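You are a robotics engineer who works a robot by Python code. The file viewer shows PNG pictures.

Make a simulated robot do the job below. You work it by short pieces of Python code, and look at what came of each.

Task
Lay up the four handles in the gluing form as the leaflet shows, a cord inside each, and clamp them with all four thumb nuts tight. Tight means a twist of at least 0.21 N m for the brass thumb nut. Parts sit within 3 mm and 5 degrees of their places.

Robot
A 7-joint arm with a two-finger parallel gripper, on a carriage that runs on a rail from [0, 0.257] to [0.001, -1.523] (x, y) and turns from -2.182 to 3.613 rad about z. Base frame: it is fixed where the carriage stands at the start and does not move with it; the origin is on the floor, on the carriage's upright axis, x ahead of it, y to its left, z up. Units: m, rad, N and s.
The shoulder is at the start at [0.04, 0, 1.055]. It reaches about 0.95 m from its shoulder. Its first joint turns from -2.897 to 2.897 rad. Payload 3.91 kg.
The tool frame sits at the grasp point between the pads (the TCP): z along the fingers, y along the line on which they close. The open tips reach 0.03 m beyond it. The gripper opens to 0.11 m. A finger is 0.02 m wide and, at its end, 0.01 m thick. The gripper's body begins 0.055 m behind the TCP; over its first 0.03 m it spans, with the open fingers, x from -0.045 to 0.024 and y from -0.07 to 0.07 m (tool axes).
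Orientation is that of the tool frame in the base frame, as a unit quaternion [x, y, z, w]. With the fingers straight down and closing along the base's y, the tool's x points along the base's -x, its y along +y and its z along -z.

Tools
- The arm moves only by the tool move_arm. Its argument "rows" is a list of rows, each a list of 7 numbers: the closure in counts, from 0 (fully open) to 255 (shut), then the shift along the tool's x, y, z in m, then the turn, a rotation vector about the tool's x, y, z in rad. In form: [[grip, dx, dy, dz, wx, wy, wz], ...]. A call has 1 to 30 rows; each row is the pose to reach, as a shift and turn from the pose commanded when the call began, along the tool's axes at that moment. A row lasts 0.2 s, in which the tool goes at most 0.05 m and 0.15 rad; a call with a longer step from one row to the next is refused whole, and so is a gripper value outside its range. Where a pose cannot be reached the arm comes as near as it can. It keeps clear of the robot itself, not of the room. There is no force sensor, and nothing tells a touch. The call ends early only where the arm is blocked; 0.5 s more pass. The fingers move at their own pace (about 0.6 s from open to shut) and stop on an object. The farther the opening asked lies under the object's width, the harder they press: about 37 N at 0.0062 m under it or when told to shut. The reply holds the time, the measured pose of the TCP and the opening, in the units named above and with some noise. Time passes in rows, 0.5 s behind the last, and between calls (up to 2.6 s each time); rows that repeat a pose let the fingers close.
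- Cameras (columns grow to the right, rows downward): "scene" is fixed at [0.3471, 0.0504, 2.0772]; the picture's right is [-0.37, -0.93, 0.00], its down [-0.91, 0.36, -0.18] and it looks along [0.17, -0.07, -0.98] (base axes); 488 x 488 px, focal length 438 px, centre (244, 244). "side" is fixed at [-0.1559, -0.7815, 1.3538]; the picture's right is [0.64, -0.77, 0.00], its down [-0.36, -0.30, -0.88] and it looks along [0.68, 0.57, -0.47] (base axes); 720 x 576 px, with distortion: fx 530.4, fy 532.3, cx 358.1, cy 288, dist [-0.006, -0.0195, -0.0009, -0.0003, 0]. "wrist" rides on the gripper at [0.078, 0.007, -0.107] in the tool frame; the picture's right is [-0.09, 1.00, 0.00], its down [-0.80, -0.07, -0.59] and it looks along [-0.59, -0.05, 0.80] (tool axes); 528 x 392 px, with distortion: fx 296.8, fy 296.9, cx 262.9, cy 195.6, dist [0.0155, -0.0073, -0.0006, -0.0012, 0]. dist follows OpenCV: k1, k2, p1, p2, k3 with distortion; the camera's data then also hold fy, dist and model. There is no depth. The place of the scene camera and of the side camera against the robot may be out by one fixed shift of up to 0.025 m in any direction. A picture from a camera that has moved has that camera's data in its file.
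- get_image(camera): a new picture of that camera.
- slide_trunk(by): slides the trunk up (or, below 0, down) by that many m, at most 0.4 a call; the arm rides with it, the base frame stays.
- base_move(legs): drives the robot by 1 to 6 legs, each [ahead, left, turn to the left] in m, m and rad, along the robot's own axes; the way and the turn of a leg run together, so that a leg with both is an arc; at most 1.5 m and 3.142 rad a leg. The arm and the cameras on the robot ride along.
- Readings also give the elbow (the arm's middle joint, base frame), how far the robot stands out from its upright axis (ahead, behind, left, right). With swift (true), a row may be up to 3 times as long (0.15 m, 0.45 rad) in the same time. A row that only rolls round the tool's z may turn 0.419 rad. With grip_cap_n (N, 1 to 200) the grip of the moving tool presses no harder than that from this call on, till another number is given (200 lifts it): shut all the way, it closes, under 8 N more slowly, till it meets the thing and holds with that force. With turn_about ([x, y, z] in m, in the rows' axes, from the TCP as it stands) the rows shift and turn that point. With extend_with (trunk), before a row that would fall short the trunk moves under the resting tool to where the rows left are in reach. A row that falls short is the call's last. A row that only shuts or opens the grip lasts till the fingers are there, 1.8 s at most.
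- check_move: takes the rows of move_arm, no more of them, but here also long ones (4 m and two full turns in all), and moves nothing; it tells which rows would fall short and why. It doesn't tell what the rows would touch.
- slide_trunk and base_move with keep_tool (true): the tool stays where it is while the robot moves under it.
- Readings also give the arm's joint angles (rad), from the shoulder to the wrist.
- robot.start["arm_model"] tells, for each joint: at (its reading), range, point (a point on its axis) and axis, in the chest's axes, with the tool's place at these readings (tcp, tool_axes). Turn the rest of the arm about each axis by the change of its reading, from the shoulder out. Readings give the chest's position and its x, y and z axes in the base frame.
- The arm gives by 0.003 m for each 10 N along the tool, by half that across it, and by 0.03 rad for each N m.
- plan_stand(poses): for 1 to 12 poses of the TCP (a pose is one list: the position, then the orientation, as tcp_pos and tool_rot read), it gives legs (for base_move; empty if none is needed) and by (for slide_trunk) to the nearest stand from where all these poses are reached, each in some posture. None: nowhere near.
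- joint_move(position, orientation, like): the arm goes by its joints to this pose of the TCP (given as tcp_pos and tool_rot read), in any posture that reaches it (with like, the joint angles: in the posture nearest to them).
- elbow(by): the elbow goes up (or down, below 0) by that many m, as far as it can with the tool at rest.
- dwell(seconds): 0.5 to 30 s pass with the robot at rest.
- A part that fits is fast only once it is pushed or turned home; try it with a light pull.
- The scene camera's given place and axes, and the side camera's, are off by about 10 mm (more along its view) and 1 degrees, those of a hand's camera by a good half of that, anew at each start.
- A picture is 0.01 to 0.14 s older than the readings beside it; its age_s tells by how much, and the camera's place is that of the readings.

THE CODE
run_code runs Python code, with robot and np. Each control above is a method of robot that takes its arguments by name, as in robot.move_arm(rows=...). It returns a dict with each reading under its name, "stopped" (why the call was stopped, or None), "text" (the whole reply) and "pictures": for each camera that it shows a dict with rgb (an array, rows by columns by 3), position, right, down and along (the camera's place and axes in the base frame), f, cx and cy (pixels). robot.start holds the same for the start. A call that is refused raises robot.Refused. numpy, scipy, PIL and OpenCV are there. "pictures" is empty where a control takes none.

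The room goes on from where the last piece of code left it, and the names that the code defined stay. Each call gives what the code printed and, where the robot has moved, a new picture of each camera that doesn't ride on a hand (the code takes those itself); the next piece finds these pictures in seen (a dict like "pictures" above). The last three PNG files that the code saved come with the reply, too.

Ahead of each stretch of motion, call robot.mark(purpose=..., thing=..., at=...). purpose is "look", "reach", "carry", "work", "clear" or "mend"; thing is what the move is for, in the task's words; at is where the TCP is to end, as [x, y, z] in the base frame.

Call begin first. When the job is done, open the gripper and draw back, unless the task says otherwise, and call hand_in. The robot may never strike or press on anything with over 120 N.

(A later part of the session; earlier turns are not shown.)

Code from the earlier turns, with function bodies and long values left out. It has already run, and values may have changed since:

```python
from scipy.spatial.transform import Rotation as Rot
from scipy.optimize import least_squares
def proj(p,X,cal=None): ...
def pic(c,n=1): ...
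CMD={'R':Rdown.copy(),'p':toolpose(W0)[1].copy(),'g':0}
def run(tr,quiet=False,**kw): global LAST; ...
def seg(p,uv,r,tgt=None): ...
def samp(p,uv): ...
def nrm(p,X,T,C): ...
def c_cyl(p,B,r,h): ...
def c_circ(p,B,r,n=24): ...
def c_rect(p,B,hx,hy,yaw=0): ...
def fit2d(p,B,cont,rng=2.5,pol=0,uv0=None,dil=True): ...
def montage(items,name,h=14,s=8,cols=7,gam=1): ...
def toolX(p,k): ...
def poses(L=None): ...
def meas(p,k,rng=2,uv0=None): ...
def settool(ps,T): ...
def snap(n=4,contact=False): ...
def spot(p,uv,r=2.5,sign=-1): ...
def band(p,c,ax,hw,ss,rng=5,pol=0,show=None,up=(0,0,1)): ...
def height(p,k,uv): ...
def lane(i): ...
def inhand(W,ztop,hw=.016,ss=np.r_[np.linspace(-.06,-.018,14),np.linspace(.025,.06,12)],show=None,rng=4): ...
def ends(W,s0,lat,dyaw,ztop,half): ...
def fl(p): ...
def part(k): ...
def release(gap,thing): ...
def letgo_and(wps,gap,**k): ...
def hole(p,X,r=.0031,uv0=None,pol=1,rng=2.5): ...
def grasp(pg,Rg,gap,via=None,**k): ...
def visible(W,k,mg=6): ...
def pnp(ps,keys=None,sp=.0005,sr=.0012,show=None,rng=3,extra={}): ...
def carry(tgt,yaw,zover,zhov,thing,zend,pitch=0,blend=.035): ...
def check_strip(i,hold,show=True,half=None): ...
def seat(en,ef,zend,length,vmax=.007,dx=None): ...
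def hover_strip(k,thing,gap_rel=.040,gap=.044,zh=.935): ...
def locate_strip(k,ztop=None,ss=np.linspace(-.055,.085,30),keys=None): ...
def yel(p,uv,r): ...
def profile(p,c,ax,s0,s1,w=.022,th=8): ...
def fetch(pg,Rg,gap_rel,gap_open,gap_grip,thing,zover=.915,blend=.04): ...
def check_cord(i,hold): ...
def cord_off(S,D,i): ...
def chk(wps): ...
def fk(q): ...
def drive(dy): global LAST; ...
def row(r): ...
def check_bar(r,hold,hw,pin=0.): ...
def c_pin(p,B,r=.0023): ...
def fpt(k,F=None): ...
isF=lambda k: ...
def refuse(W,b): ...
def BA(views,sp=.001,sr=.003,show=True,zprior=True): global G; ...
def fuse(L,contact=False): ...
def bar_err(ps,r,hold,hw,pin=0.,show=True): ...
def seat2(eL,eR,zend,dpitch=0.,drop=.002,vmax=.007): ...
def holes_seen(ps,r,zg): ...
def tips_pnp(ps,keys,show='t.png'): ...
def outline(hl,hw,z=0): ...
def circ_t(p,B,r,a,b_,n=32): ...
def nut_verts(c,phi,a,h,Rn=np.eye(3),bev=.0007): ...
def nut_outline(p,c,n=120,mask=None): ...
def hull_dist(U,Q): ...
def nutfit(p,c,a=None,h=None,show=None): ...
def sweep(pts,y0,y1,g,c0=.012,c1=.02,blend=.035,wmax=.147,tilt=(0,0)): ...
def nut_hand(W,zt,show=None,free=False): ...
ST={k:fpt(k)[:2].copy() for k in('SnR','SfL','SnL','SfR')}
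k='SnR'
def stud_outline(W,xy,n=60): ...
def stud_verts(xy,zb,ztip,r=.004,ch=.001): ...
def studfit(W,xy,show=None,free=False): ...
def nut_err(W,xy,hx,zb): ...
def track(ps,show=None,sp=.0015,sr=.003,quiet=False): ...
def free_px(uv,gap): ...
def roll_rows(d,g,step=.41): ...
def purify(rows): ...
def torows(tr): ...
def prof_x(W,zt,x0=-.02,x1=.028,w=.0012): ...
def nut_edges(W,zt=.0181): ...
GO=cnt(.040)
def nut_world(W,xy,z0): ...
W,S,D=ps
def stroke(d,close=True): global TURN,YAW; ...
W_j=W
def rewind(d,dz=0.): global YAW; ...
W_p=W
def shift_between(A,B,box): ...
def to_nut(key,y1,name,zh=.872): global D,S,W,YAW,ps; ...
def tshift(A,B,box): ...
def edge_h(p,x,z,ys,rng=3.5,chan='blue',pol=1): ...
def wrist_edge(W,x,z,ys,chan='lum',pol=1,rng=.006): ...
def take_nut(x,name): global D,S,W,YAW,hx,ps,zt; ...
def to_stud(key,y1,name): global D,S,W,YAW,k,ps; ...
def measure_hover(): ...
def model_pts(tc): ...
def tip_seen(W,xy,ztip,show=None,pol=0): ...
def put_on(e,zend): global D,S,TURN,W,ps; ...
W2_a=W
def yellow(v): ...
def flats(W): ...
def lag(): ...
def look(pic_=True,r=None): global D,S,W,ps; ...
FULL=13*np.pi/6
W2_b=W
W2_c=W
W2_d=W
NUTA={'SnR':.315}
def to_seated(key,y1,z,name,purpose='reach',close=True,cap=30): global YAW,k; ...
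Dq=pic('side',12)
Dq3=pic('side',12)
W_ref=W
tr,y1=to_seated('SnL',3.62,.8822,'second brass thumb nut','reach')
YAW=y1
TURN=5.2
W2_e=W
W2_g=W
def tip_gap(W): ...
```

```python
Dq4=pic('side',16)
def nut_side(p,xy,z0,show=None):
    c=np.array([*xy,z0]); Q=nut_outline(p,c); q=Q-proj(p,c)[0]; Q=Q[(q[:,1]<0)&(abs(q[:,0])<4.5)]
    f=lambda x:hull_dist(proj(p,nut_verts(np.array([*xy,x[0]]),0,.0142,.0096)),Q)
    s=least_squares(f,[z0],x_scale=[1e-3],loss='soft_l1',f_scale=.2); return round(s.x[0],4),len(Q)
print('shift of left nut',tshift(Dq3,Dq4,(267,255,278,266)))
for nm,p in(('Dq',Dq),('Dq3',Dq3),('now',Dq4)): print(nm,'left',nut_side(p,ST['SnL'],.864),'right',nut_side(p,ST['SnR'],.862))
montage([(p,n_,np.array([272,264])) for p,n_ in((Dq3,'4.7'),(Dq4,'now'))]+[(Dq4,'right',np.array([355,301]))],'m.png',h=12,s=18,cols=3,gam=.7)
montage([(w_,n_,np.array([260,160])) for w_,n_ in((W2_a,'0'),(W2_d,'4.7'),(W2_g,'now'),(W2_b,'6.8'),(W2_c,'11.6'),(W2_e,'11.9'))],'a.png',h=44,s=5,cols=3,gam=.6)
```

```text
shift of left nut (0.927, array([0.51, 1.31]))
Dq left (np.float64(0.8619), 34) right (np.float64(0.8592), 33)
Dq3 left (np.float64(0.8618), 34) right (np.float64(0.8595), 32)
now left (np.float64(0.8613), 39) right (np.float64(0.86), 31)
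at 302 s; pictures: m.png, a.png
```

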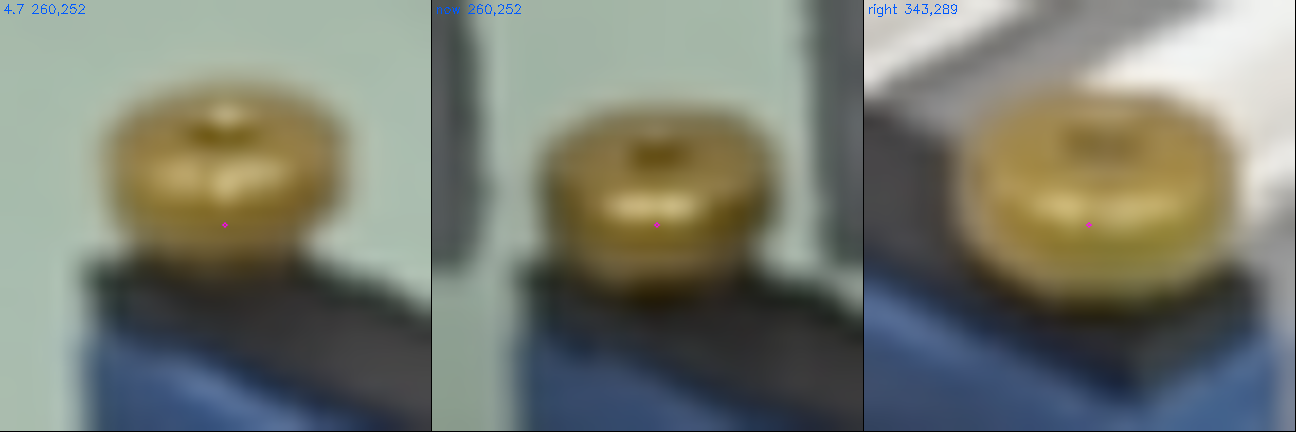

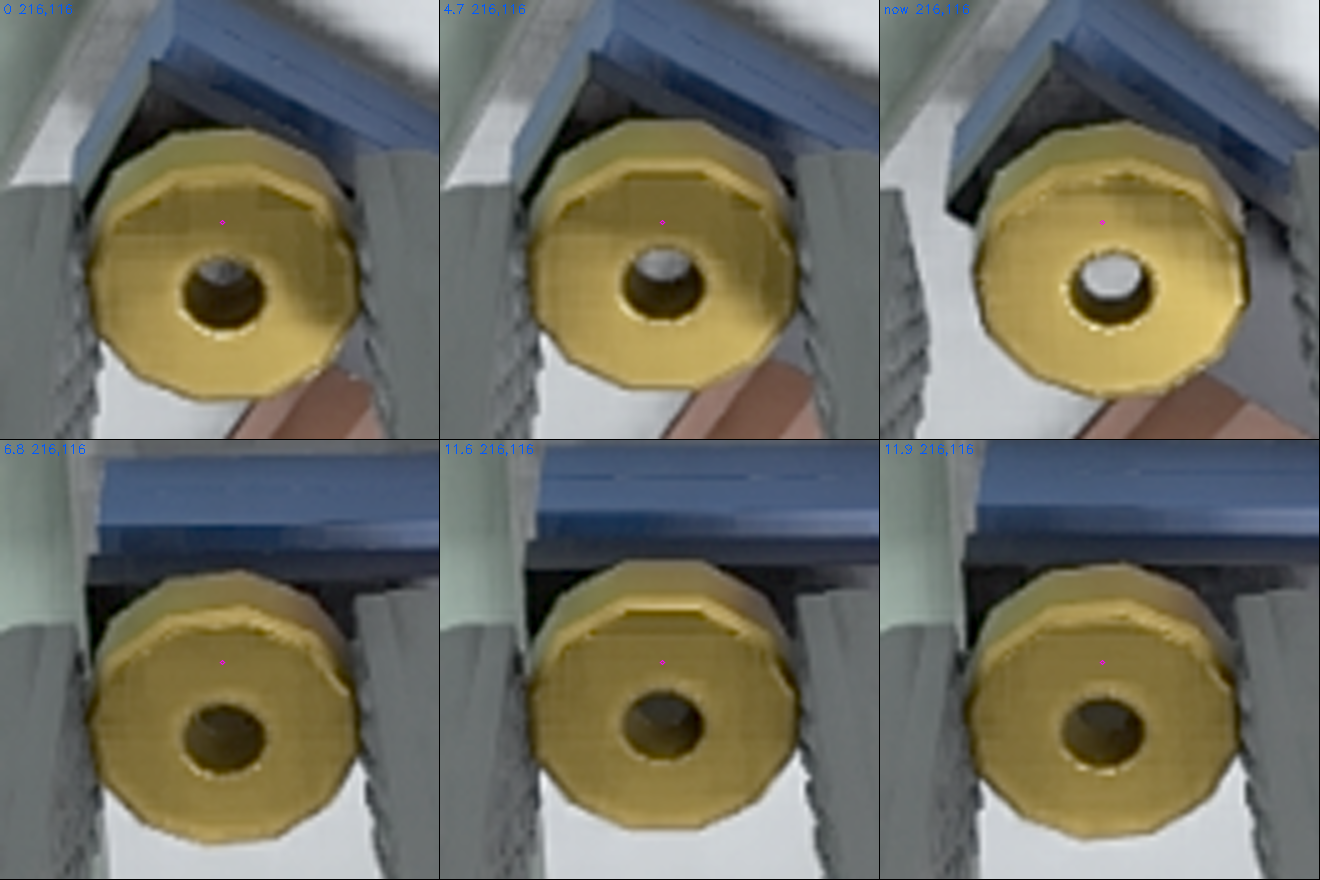

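```python
stroke(4.3); look(r='n'); W2_h=W; print(tip_gap(W))
```

```text
t 305.9 at [0.5308 0.0464 0.8815] ypr [-0.4303  0.0022  0.0046] | err mm [ 0.33 -0.78  1.64] mrad [ 3.2 -3.9 -3.9] gap 0.0288 q [-0.571, 0.702, -0.145, 1.684, 0.136, 0.757, 0.794]
yaw lag mrad [-3.9 -2.  -3.8] mean -3.2 | z cmd 0.8799 cam,fk,rd [0.8815 0.8823 0.8802] gap 0.0288
flats,xy,res (np.float64(0.057), array([0.75, 0.16]), np.float64(0.19)) turned 22.86 yaw -0.43
caul bottom [-0.63 -0.16 -1.06 -0.49 -0.5   0.08 -0.23 -0.52]
(np.float64(194.61), np.float64(175.73), np.float64(18.88))
at 306 s; pictures: scene, side, a.png
```

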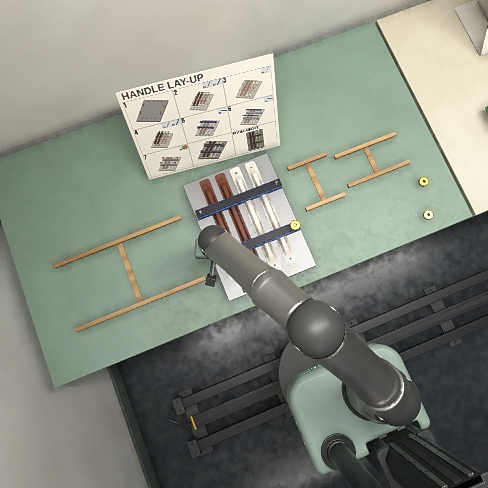

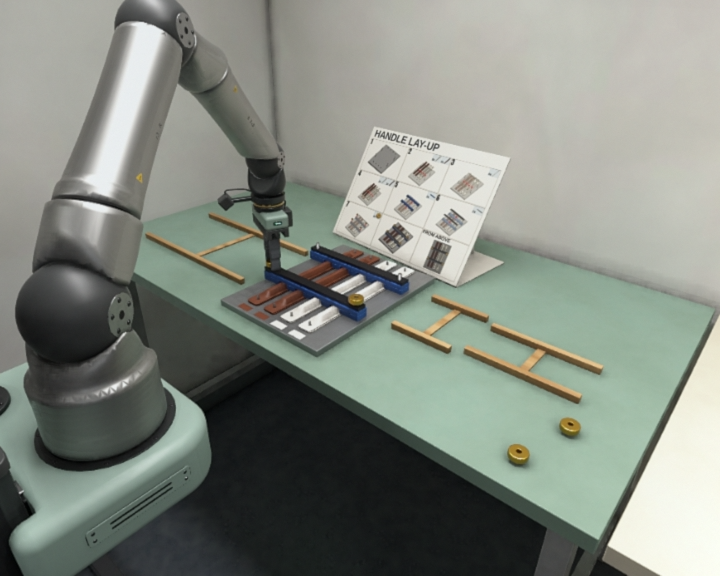

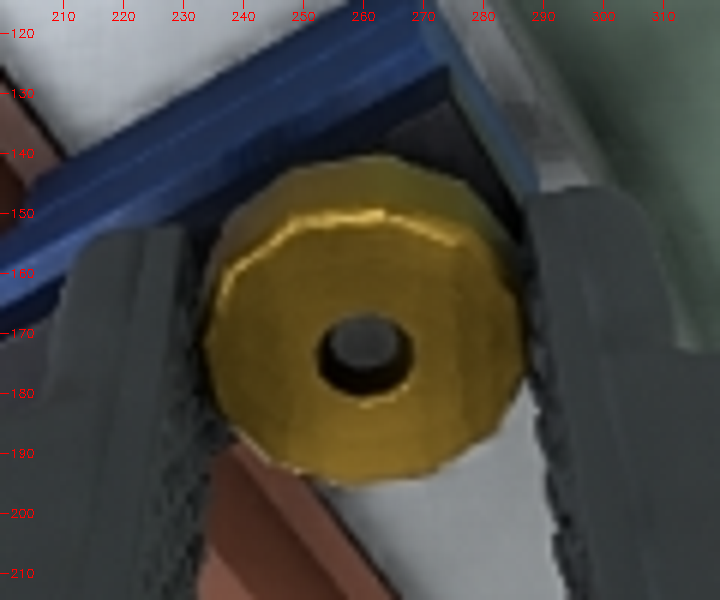

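```python
stroke(1.3,False); a=look(r='n'); print(tip_gap(W)); W2_i=W
```

```text
t 307.2 at [0.5305 0.0462 0.8804] ypr [-1.723  -0.0037  0.0019] | err mm [-0.02 -0.97  0.5 ] mrad [ 3.4 -2.4  3.4] gap 0.0288 q [-0.787, 0.745, -0.45, 1.686, 0.426, 0.805, 1.869]
yaw lag mrad [3.4 3.8 3.7] mean 3.6 | z cmd 0.8799 cam,fk,rd [0.8804 0.8824 0.8814] gap 0.0288
flats,xy,res (np.float64(0.089), array([ 0.17, -0.31]), np.float64(1.1)) turned 24.16 yaw -1.73
caul bottom [-0.45 -0.03 -0.71 -0.67 -0.51 -0.02 -0.2  -0.48]
(np.float64(195.62), np.float64(176.51), np.float64(19.11))
at 307 s; pictures: scene, side, a.png
```

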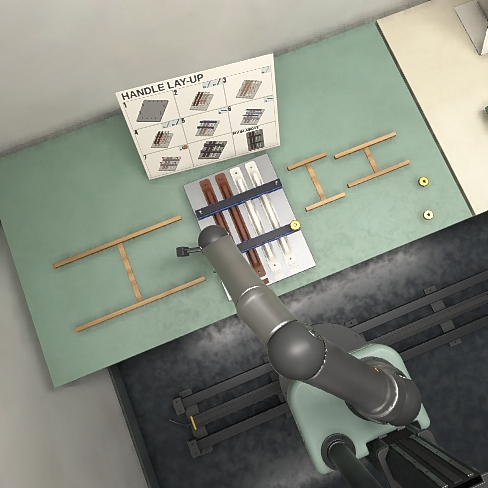

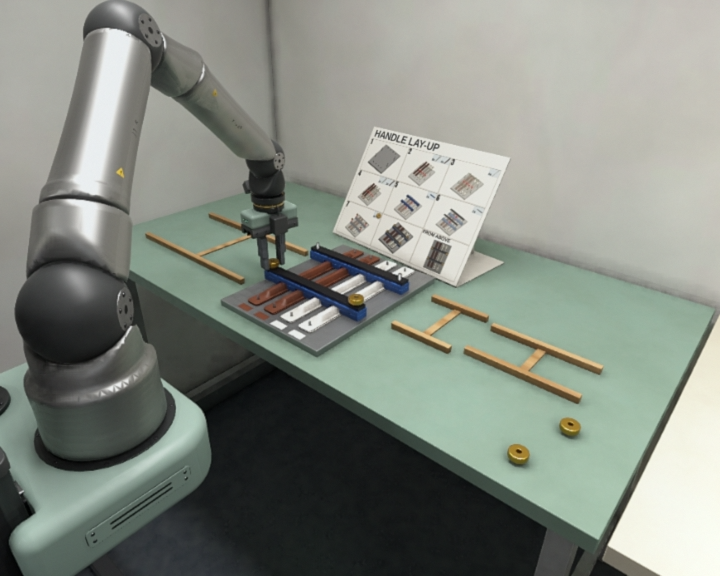

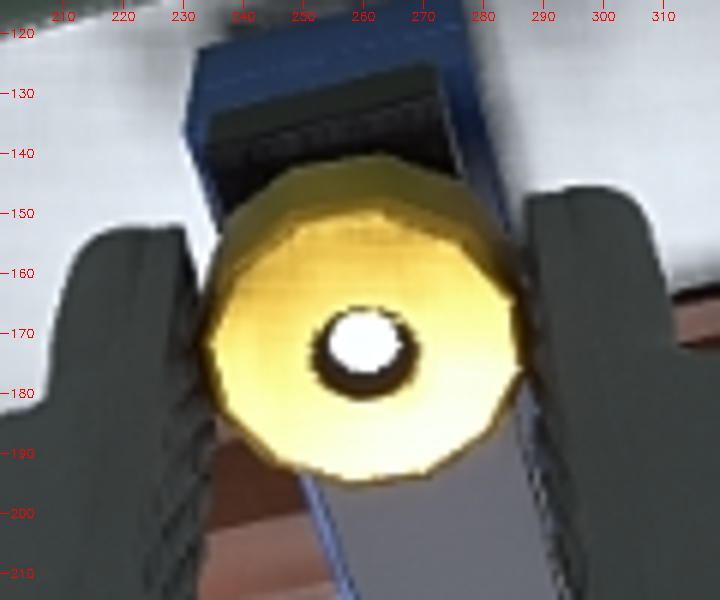

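```python
stroke(1.25,False); a=look(r='n'); print(tip_gap(W)); W2_j=W
```

```text
t 308.3 at [0.5289 0.0478 0.8806] ypr [-2.9668 -0.0048 -0.0064] | err mm [-1.64  0.57  0.68] mrad [ 7.1 -3.6  9.6] gap 0.0288 q [-0.97, 0.831, -0.724, 1.688, 0.688, 0.89, 2.929]
yaw lag mrad [ 9.6  8.7 10.1] mean 9.5 | z cmd 0.8799 cam,fk,rd [0.8806 0.8819 0.8806] gap 0.0288
flats,xy,res (np.float64(0.256), array([ 0.8 , -0.02]), np.float64(0.17)) turned 25.41 yaw -2.98
caul bottom [-0.54 -0.19 -0.46 -0.11 -0.52 -0.02 -0.13 -0.17]
(np.float64(194.97), np.float64(176.24), np.float64(18.73))
at 308 s; pictures: scene, side, a.png
```

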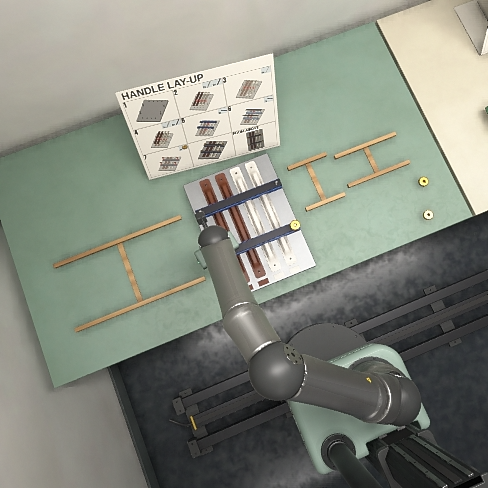

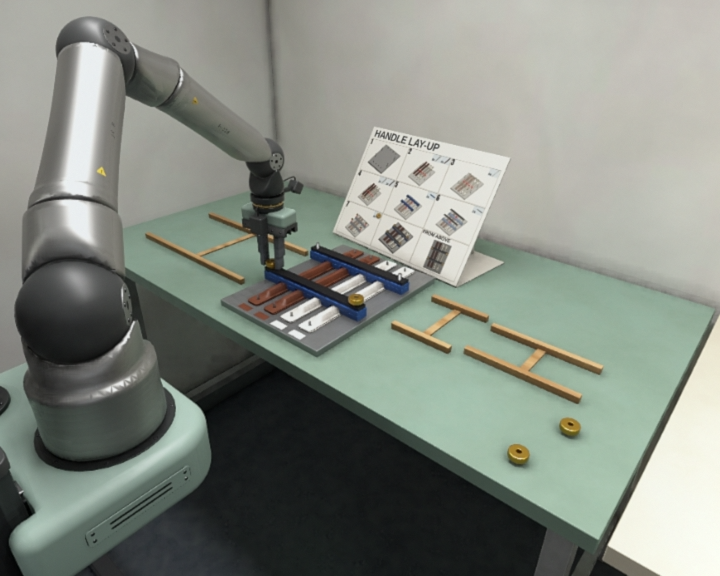

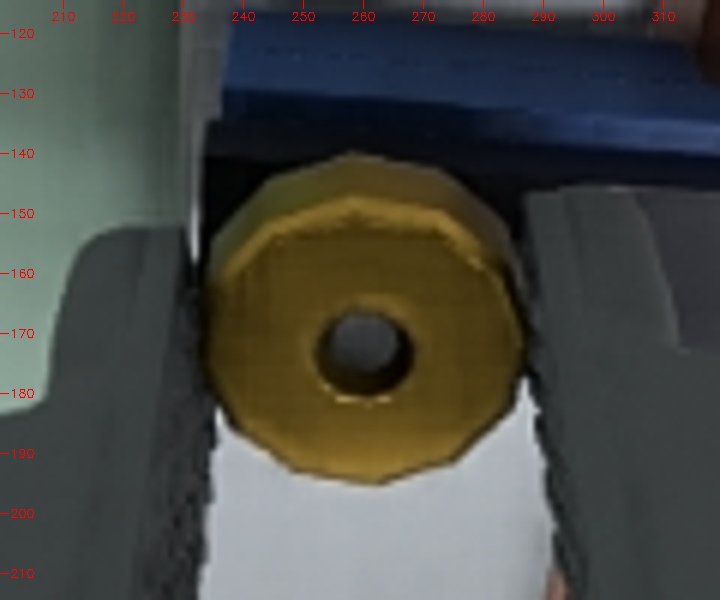

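```python
def twist(d,n=2):
    global YAW,TURN
    run([(CMD['p'].copy(),CMD['R']@Rot.from_rotvec([0,0,d*(i+1)/n]).as_matrix(),255) for i in range(n)]); YAW-=d; TURN+=d
def regrip(d):
    global YAW
    tr=[(CMD['p'].copy(),CMD['R'],GO)]+roll_rows(d,GO); tr+=[tr[-1],(tr[-1][0],tr[-1][1],255)]; run(tr); YAW+=d
regrip(.256+np.pi/6); look(False); Wx=W
twist(.1); look(r='n'); W2_k=W
```

```text
t 310.3 at [0.5295 0.0477 0.8805] ypr [-2.1924 -0.0042 -0.0011] | err mm [-1.01  0.53  0.59] mrad [ 4.  -1.6  4.5] gap 0.0283 q [-0.873, 0.78, -0.574, 1.686, 0.543, 0.838, 2.257]
yaw lag mrad [4.5 3.  3.2] mean 3.5 | z cmd 0.8799 cam,fk,rd [0.8805 0.8813 0.8812] gap 0.0283
flats,xy,res (np.float64(-0.03), array([0.59, 0.01]), np.float64(0.55)) turned 25.41 yaw -2.2
t 311.1 at [0.529  0.0467 0.882 ] ypr [-2.2826 -0.0041  0.0002] | err mm [-1.48 -0.45  2.08] mrad [ 2.9 -2.9 14.2] gap 0.0283 q [-0.887, 0.785, -0.593, 1.686, 0.562, 0.843, 2.332]
yaw lag mrad [14.2 15.8 16.4] mean 15.5 | z cmd 0.8799 cam,fk,rd [0.882  0.8817 0.8812] gap 0.0283
flats,xy,res (np.float64(-0.01), array([0.56, 0.17]), np.float64(0.43)) turned 25.51 yaw -2.3
caul bottom [-0.51 -0.2  -0.94 -0.02 -0.49  0.11 -0.18 -0.15]
at 311 s; pictures: scene, side, a.png
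```

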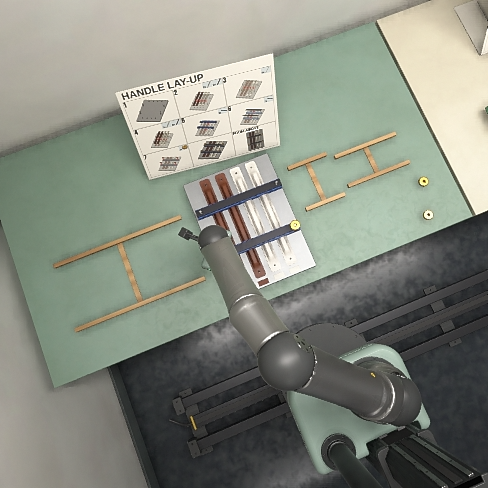

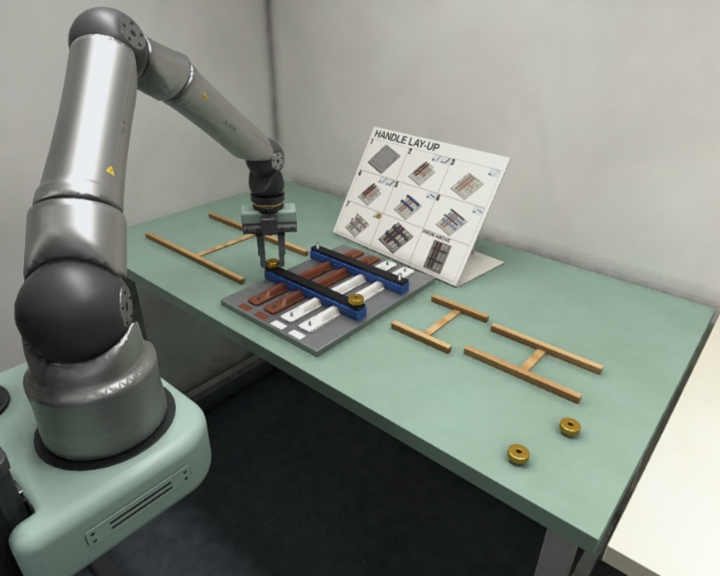

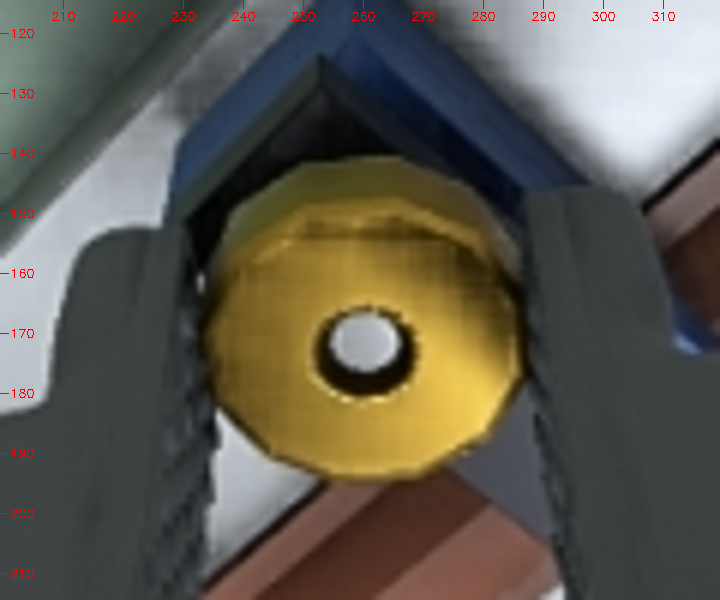

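```python
twist(.1); look(r='n'); W2_l=W
print('nut in picture',shift_between(W2_k,W2_l,(240,140,282,200)))
```

```text
t 311.7 at [0.5299 0.0483 0.8802] ypr [-2.3775 -0.0013 -0.0045] | err mm [-0.6   1.12  0.33] mrad [ 4.2  2.1 19.3] gap 0.0283 q [-0.897, 0.794, -0.614, 1.682, 0.583, 0.855, 2.412]
yaw lag mrad [19.3 18.8 18.7] mean 19.0 | z cmd 0.8799 cam,fk,rd [0.8802 0.8816 0.8812] gap 0.0283
flats,xy,res (np.float64(0.038), array([0.38, 0.4 ]), np.float64(0.39)) turned 25.61 yaw -2.4
caul bottom [-0.72 -0.15 -1.09 -0.07 -0.74  0.1  -0.15 -0.15]
nut in picture (0.924, np.float32(-27.968239), array([-0.0281,  0.4183]))
at 312 s; pictures: scene, side, a.png
```

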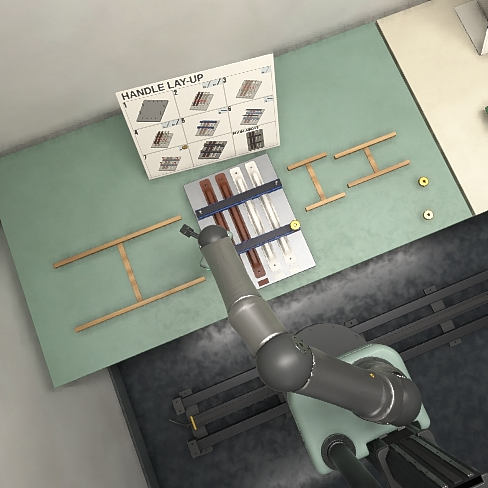

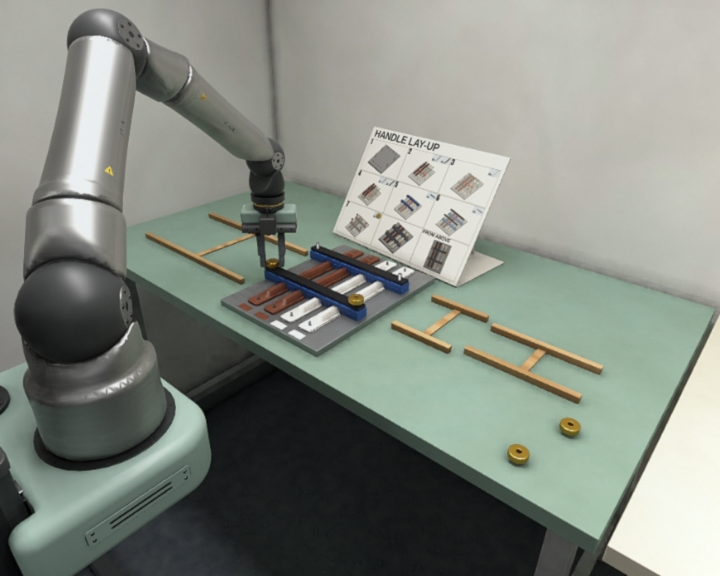

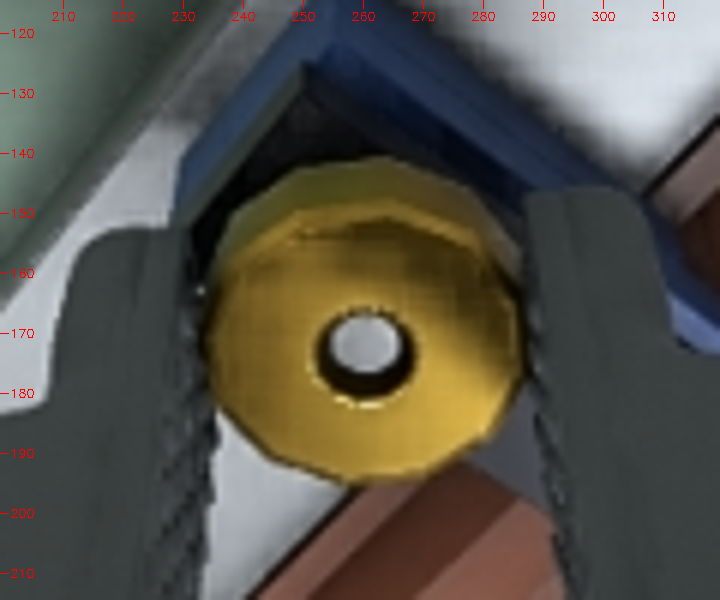

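```python
NUTA['SnL']=(YAW+.019+.05)%(np.pi/6)
tr,y1=to_seated('SnR',-.55,.8805,'first brass thumb nut','reach')
run(tr); YAW=y1; TURN=0; look(False)
robot.mark(purpose='work',thing='first brass thumb nut',at=fl(CMD['p']))
twist(.36,3); look(r='n'); W1_x=W
```

```text
rows 18 yaw -0.5937902047863903 lowest over the nuts 0.912
t 316.1 at [ 0.5296 -0.1926  0.8788] ypr [-0.5847 -0.0076  0.0019] | err mm [-0.92  0.35 -1.7 ] mrad [5.8 5.3 9.1] gap 0.0287 q [-0.185, 0.602, -0.218, 1.899, 0.208, 0.668, 0.428]
yaw lag mrad [9.1 9.3 6.3] mean 8.2 | z cmd 0.8805 cam,fk,rd [0.8788 0.881  0.8817] gap 0.0287
flats,xy,res (np.float64(-0.008), array([ 0.24, -0.01]), np.float64(0.16)) turned 0 yaw -0.59
t 317.1 at [ 0.5301 -0.1923  0.8805] ypr [-0.9488 -0.0091  0.0024] | err mm [-0.43  0.69 -0.02] mrad [8.8 3.3 5. ] gap 0.0287 q [-0.251, 0.611, -0.305, 1.901, 0.29, 0.675, 0.721]
yaw lag mrad [5.  6.  7.8] mean 6.3 | z cmd 0.8805 cam,fk,rd [0.8805 0.8812 0.8816] gap 0.0287
flats,xy,res (np.float64(-0.001), array([ 0.13, -0.16]), np.float64(0.15)) turned 0.36 yaw -0.95
caul bottom [-0.38  0.02 -0.63 -0.68 -1.07 -0.09 -0.2  -0.64]
at 317 s; pictures: scene, side, a.png
```

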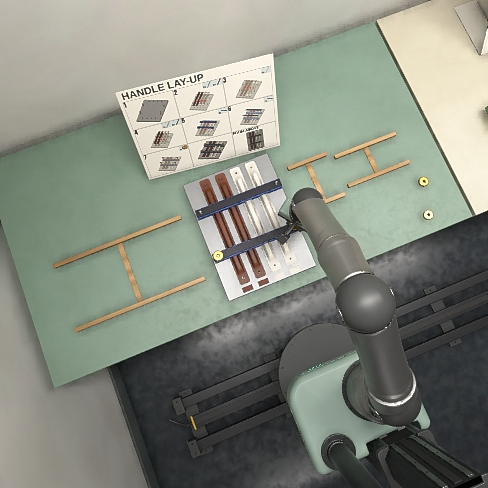

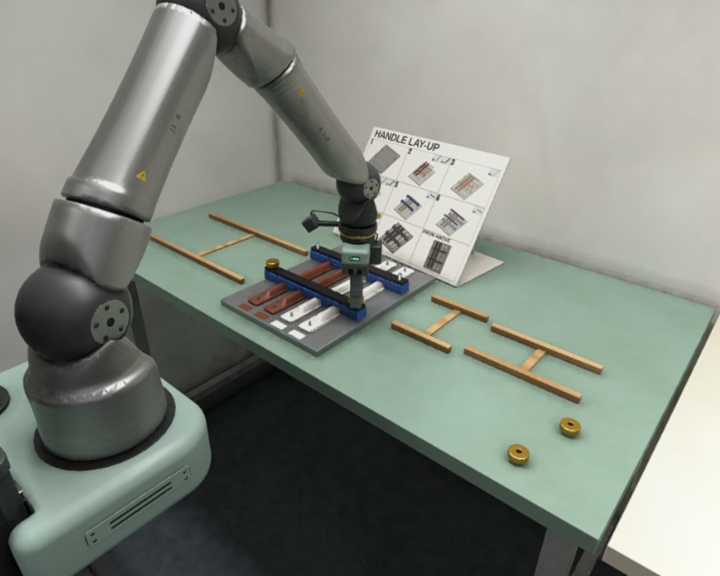

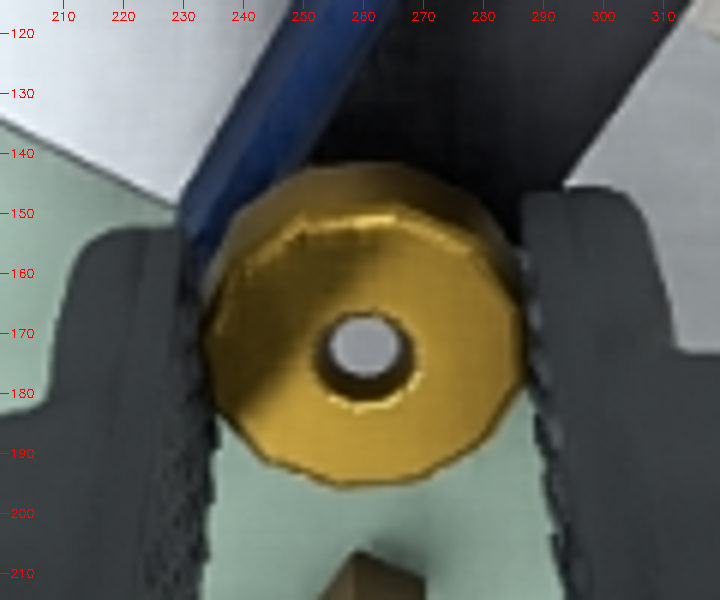

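```python
twist(.36,3); a=look(r='n')
```

```text
t 318.0 at [ 0.53   -0.1933  0.8801] ypr [-1.3045 -0.0068  0.0017] | err mm [-0.55 -0.26 -0.44] mrad [7.  0.1 9.3] gap 0.0287 q [-0.318, 0.625, -0.391, 1.902, 0.37, 0.686, 1.012]
yaw lag mrad [9.3 9.4 7.8] mean 8.8 | z cmd 0.8805 cam,fk,rd [0.8801 0.8809 0.8815] gap 0.0287
flats,xy,res (np.float64(-0.009), array([-0.05, -0.25]), np.float64(0.18)) turned 0.72 yaw -1.31
caul bottom [-0.46  0.16 -0.41 -0.98 -0.97 -0.16 -0.33 -0.75]
at 318 s; pictures: scene, side, a.png
```

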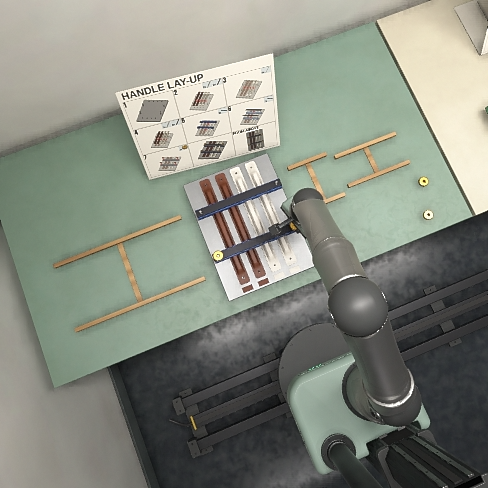

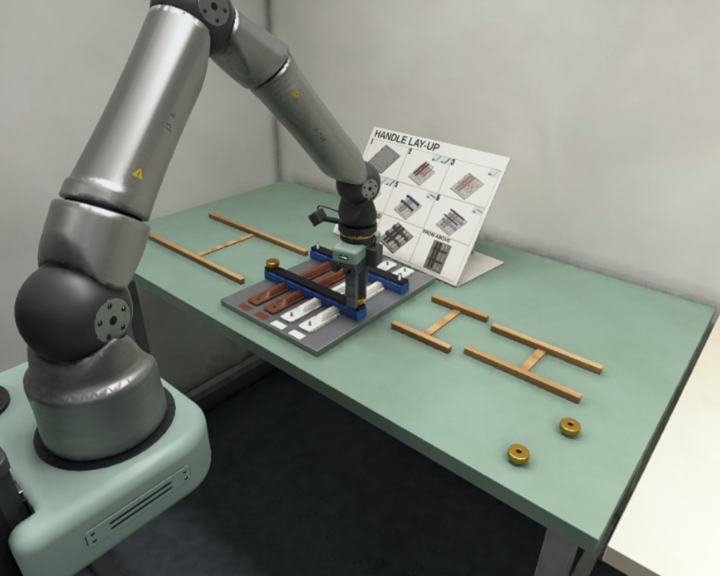

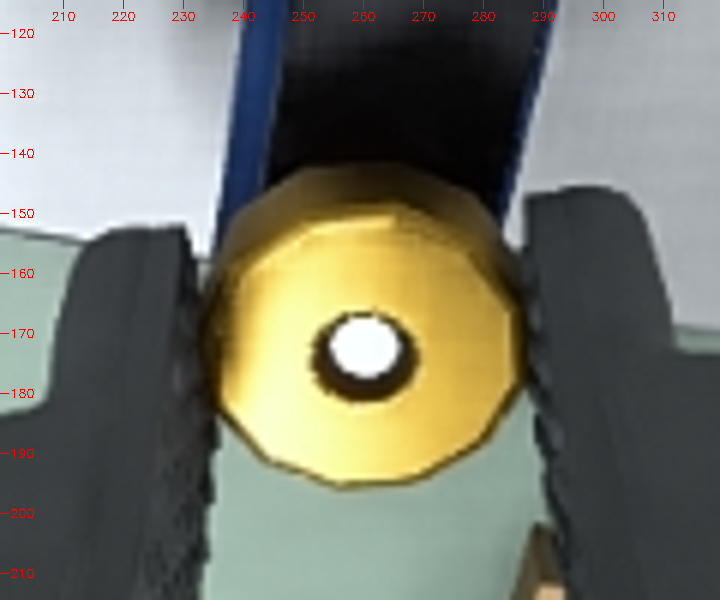

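```python
twist(.36,3); a=look(r='n')
```

```text
t 318.9 at [ 0.53   -0.1931  0.8807] ypr [-1.6629 -0.0103  0.0022] | err mm [-0.48 -0.05  0.19] mrad [10.  -3.2 10.9] gap 0.0287 q [-0.384, 0.641, -0.475, 1.906, 0.452, 0.7, 1.304]
yaw lag mrad [10.9 11.6  9.2] mean 10.6 | z cmd 0.8805 cam,fk,rd [0.8807 0.8807 0.8812] gap 0.0287
flats,xy,res (np.float64(-0.029), array([-0.1 , -0.03]), np.float64(0.55)) turned 1.08 yaw -1.67
caul bottom [-0.3   0.09 -0.28 -0.96 -0.92 -0.41 -0.22 -0.97]
at 319 s; pictures: scene, side, a.png
```

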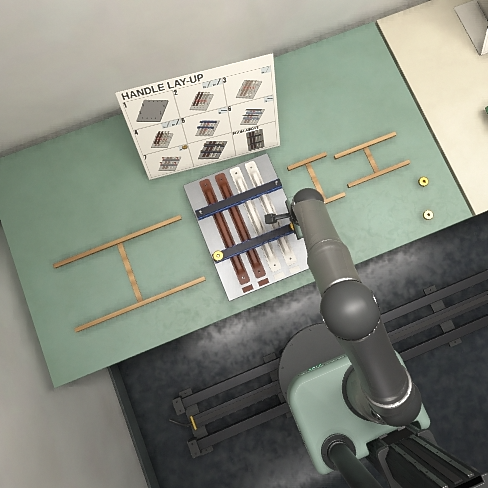

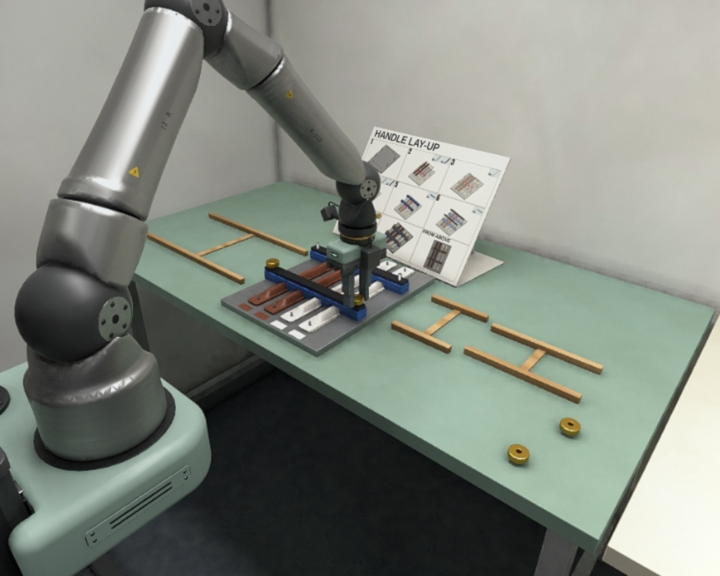

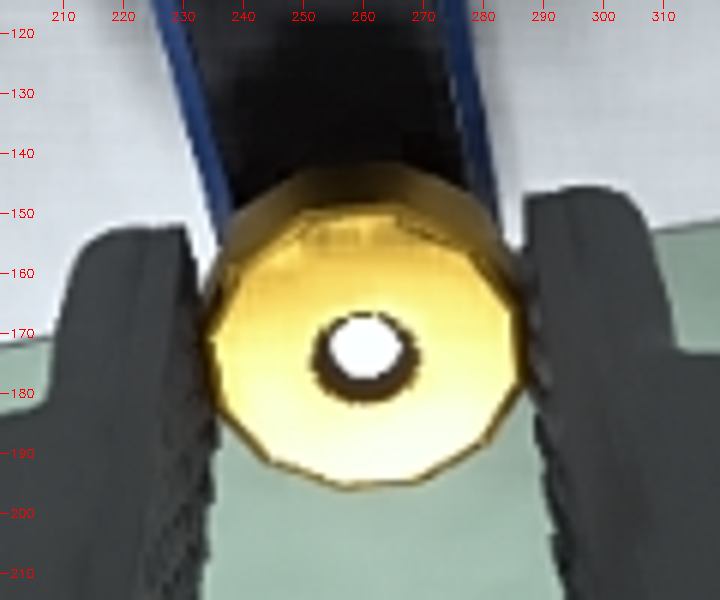

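```python
twist(.6,5); a=look(r='n')
```

```text
t 320.6 at [ 0.53   -0.193   0.8804] ypr [-2.2635 -0.0048 -0.0012] | err mm [-0.52  0.04 -0.06] mrad [ 4.5 -2.2 10.3] gap 0.0287 q [-0.494, 0.681, -0.62, 1.904, 0.578, 0.74, 1.806]
yaw lag mrad [10.3 11.1 11.3] mean 10.9 | z cmd 0.8805 cam,fk,rd [0.8804 0.8814 0.8811] gap 0.0287
flats,xy,res (np.float64(0.066), array([0.01, 0.07]), np.float64(0.22)) turned 1.68 yaw -2.27
caul bottom [-0.39  0.03  0.12 -1.11 -0.96 -0.05 -0.29 -0.84]
at 321 s; pictures: scene, side, a.png
```

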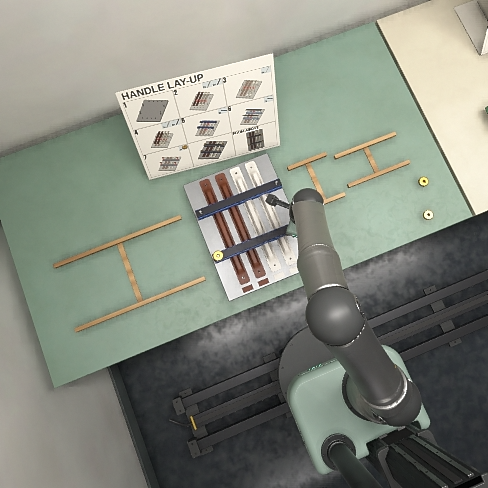

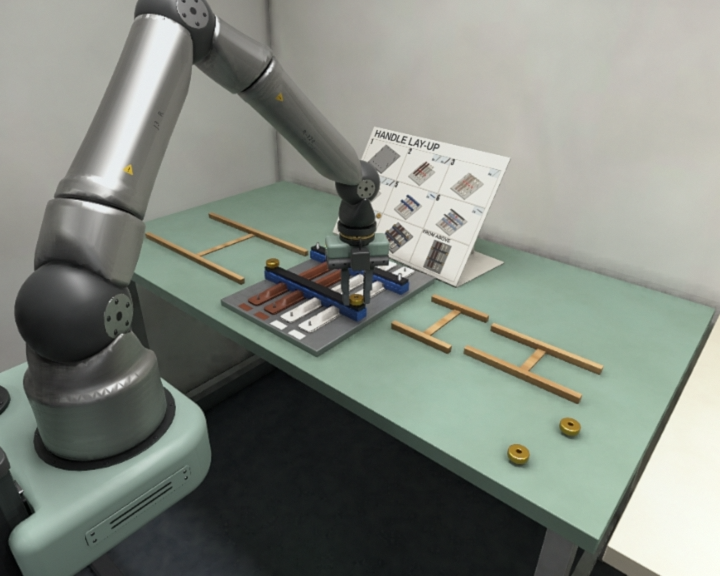

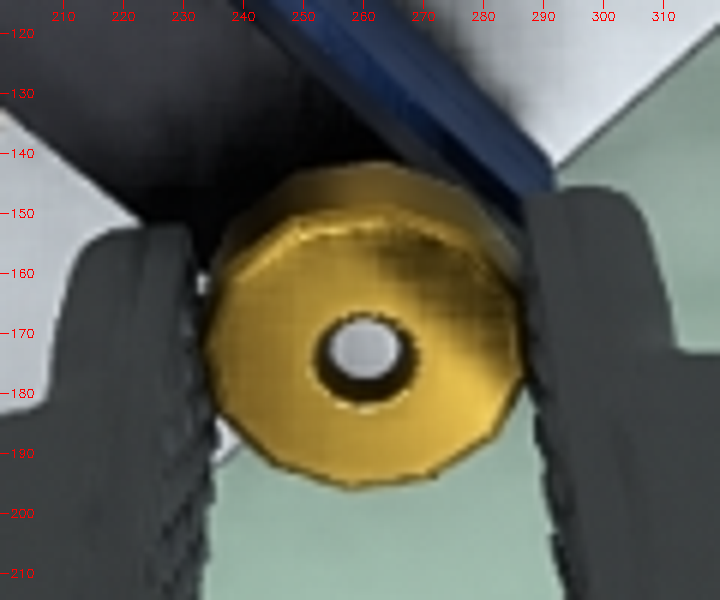

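```python
Wx=W; twist(.1); a=look(r='n'); print('nut in picture',shift_between(Wx,W,(240,140,282,200)))
```

```text
t 321.5 at [ 0.5299 -0.1926  0.8794] ypr [-2.3553 -0.0039 -0.0038] | err mm [-0.57  0.4  -1.07] mrad [ 5.4 -0.1 18.5] gap 0.0287 q [-0.51, 0.689, -0.641, 1.904, 0.597, 0.749, 1.885]
yaw lag mrad [18.5 17.8 17.2] mean 17.8 | z cmd 0.8805 cam,fk,rd [0.8794 0.881  0.8812] gap 0.0287
flats,xy,res (np.float64(0.065), array([0.01, 0.1 ]), np.float64(0.19)) turned 1.78 yaw -2.37
caul bottom [-0.38  0.06  0.03 -1.18 -0.94 -0.03 -0.31 -0.85]
nut in picture (0.949, np.float32(7.4295053), array([-0.158 , -0.0284]))
at 321 s; pictures: scene, side, a.png
```

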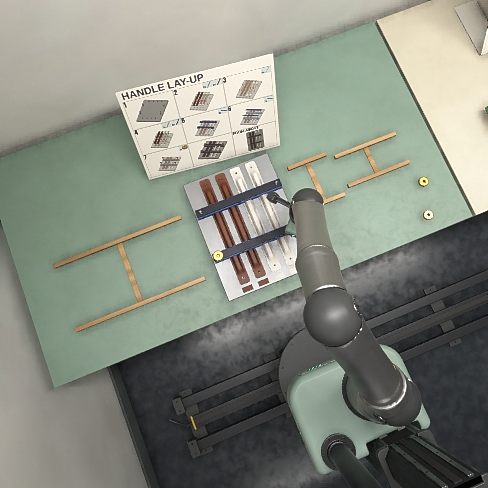

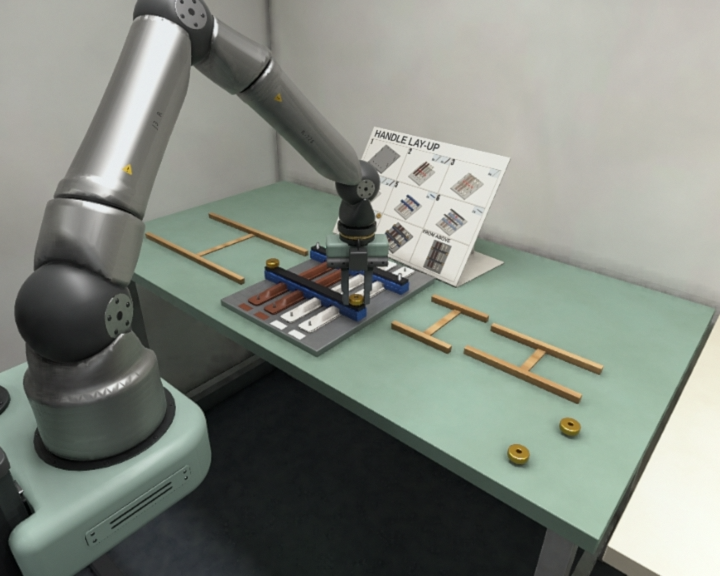

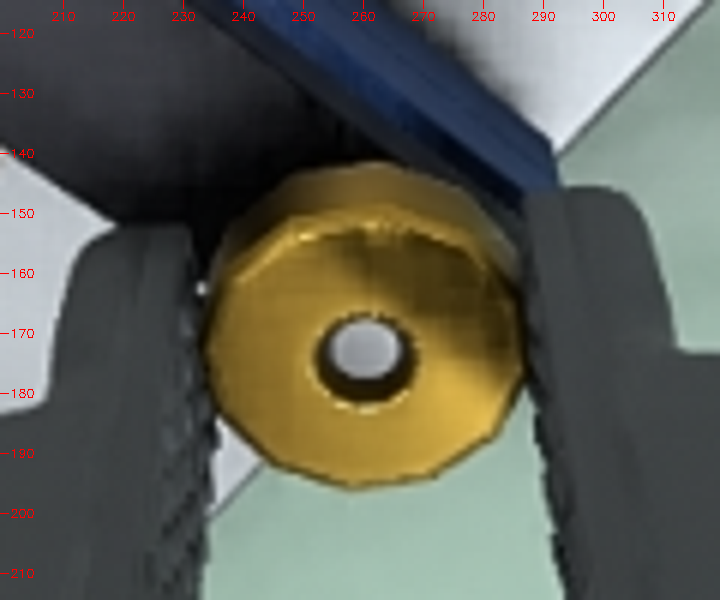

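```python
Wx=W
run([(CMD['p'].copy(),CMD['R']@Rot.from_rotvec([0,0,a_]).as_matrix(),255) for a_ in(.05,.1,.15)],grip_cap_n=37); YAW-=.15; TURN+=.15
a=look(r='n'); print('nut in picture',shift_between(Wx,W,(240,140,282,200)))
```

```text
t 322.5 at [ 0.5295 -0.1915  0.8793] ypr [-2.5106 -0.0023 -0.0037] | err mm [-1.03  1.53 -1.25] mrad [ 4.3  0.4 13.2] gap 0.0287 q [-0.534, 0.702, -0.675, 1.904, 0.63, 0.763, 2.014]
yaw lag mrad [13.2 12.6 13.4] mean 13.1 | z cmd 0.8805 cam,fk,rd [0.8793 0.8807 0.8811] gap 0.0287
flats,xy,res (np.float64(0.07), array([0.02, 0.12]), np.float64(0.16)) turned 1.93 yaw -2.52
caul bottom [-0.43  0.05 -0.35 -1.31 -0.87  0.06 -0.4  -0.93]
nut in picture (0.918, np.float32(11.3643), array([-0.1854, -0.1775]))
at 322 s; pictures: scene, side, a.png
```

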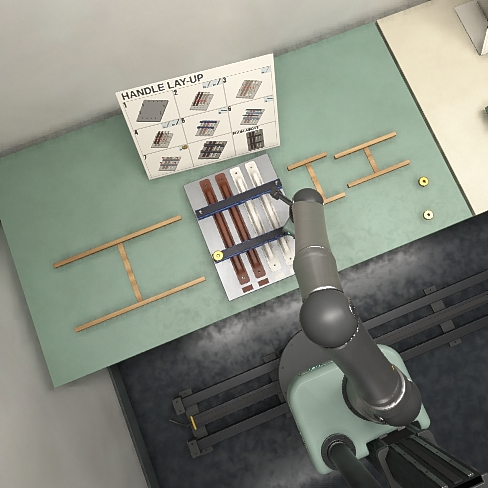

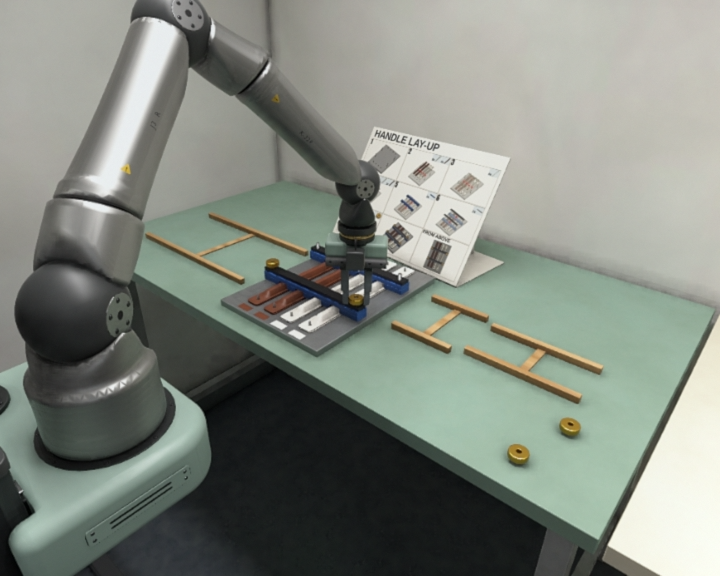

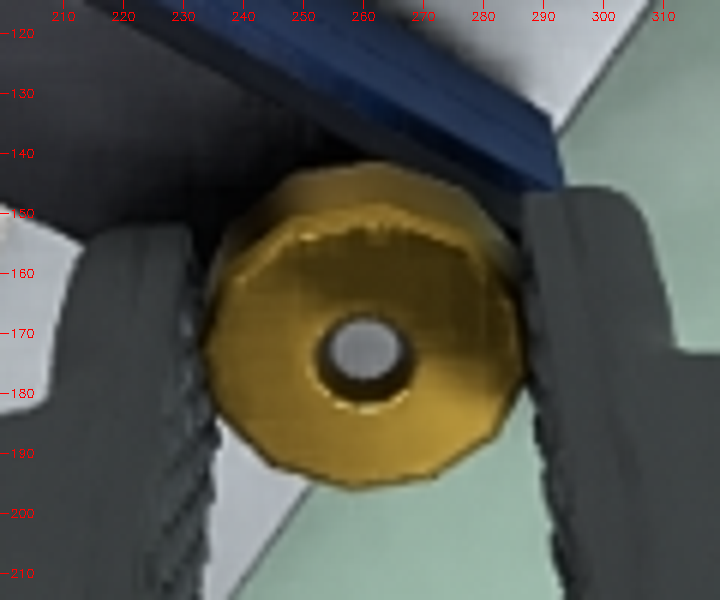

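```python
Wx=W
run([(CMD['p'].copy(),CMD['R']@Rot.from_rotvec([0,0,a_]).as_matrix(),255) for a_ in(.1,.2,.28,.33,.36)]); YAW-=.36; TURN+=.36
a=look(r='n')
```

```text
t 323.8 at [ 0.53   -0.1918  0.8796] ypr [-2.8641 -0.0018 -0.0051] | err mm [-0.52  1.25 -0.9 ] mrad [ 5.4 -0.4 19.6] gap 0.0286 q [-0.586, 0.731, -0.752, 1.904, 0.705, 0.792, 2.309]
yaw lag mrad [19.6 18.  22.2] mean 19.9 | z cmd 0.8805 cam,fk,rd [0.8796 0.8815 0.8805] gap 0.0286
flats,xy,res (np.float64(0.082), array([-0.11,  0.12]), np.float64(0.17)) turned 2.29 yaw -2.88
caul bottom [-0.52  0.08 -0.25 -1.2  -0.58 -0.22 -0.28 -0.84]
at 324 s; pictures: scene, side, a.png
```

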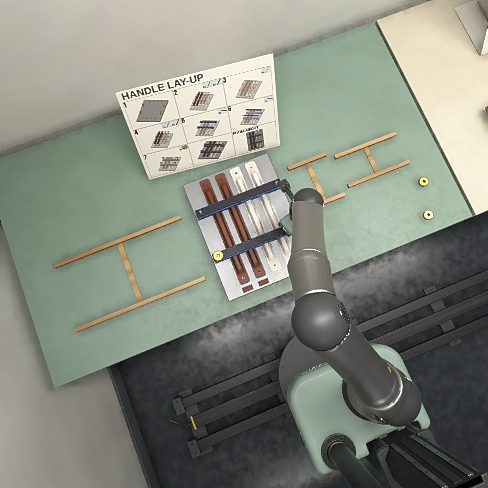

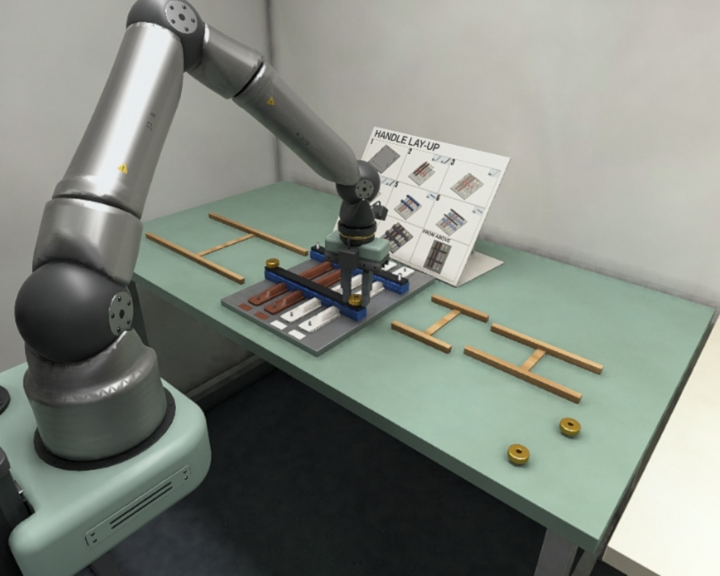

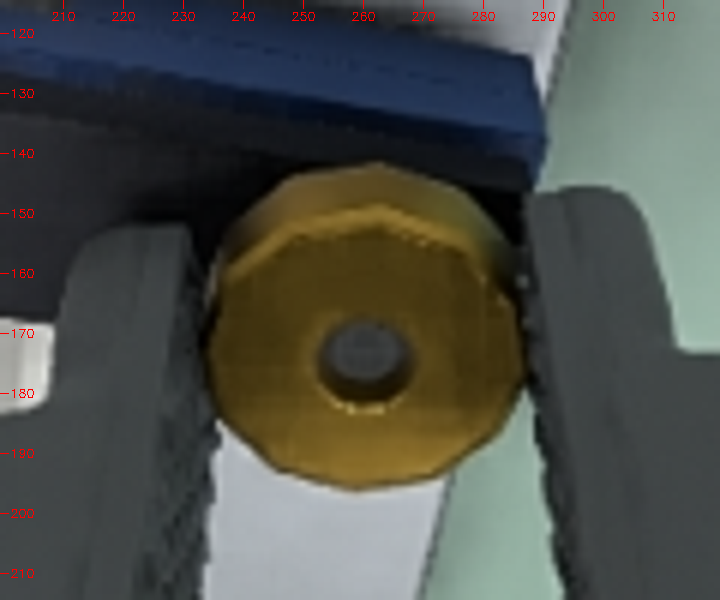

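```python
run([(CMD['p'].copy(),CMD['R']@Rot.from_rotvec([0,0,a_]).as_matrix(),255) for a_ in(.1,.2,.28,.33,.36)]); YAW-=.36; TURN+=.36
a=look(r='n'); W1_z=W
```

```text
t 325.1 at [ 0.5297 -0.1923  0.8793] ypr [ 3.0581 -0.0018 -0.0067] | err mm [-0.79  0.74 -1.19] mrad [ 6.5 -2.4 18.7] gap 0.0289 q [-0.648, 0.771, -0.841, 1.906, 0.791, 0.833, 2.604]
yaw lag mrad [18.7 19.9 21.2] mean 19.9 | z cmd 0.8805 cam,fk,rd [0.8793 0.8819 0.8806] gap 0.0289
flats,xy,res (np.float64(0.174), array([0.44, 0.07]), np.float64(0.14)) turned 2.65 yaw -3.24
caul bottom [-0.38  0.04 -0.52 -1.31 -0.98 -0.34 -0.16 -0.83]
at 325 s; pictures: scene, side, a.png
```

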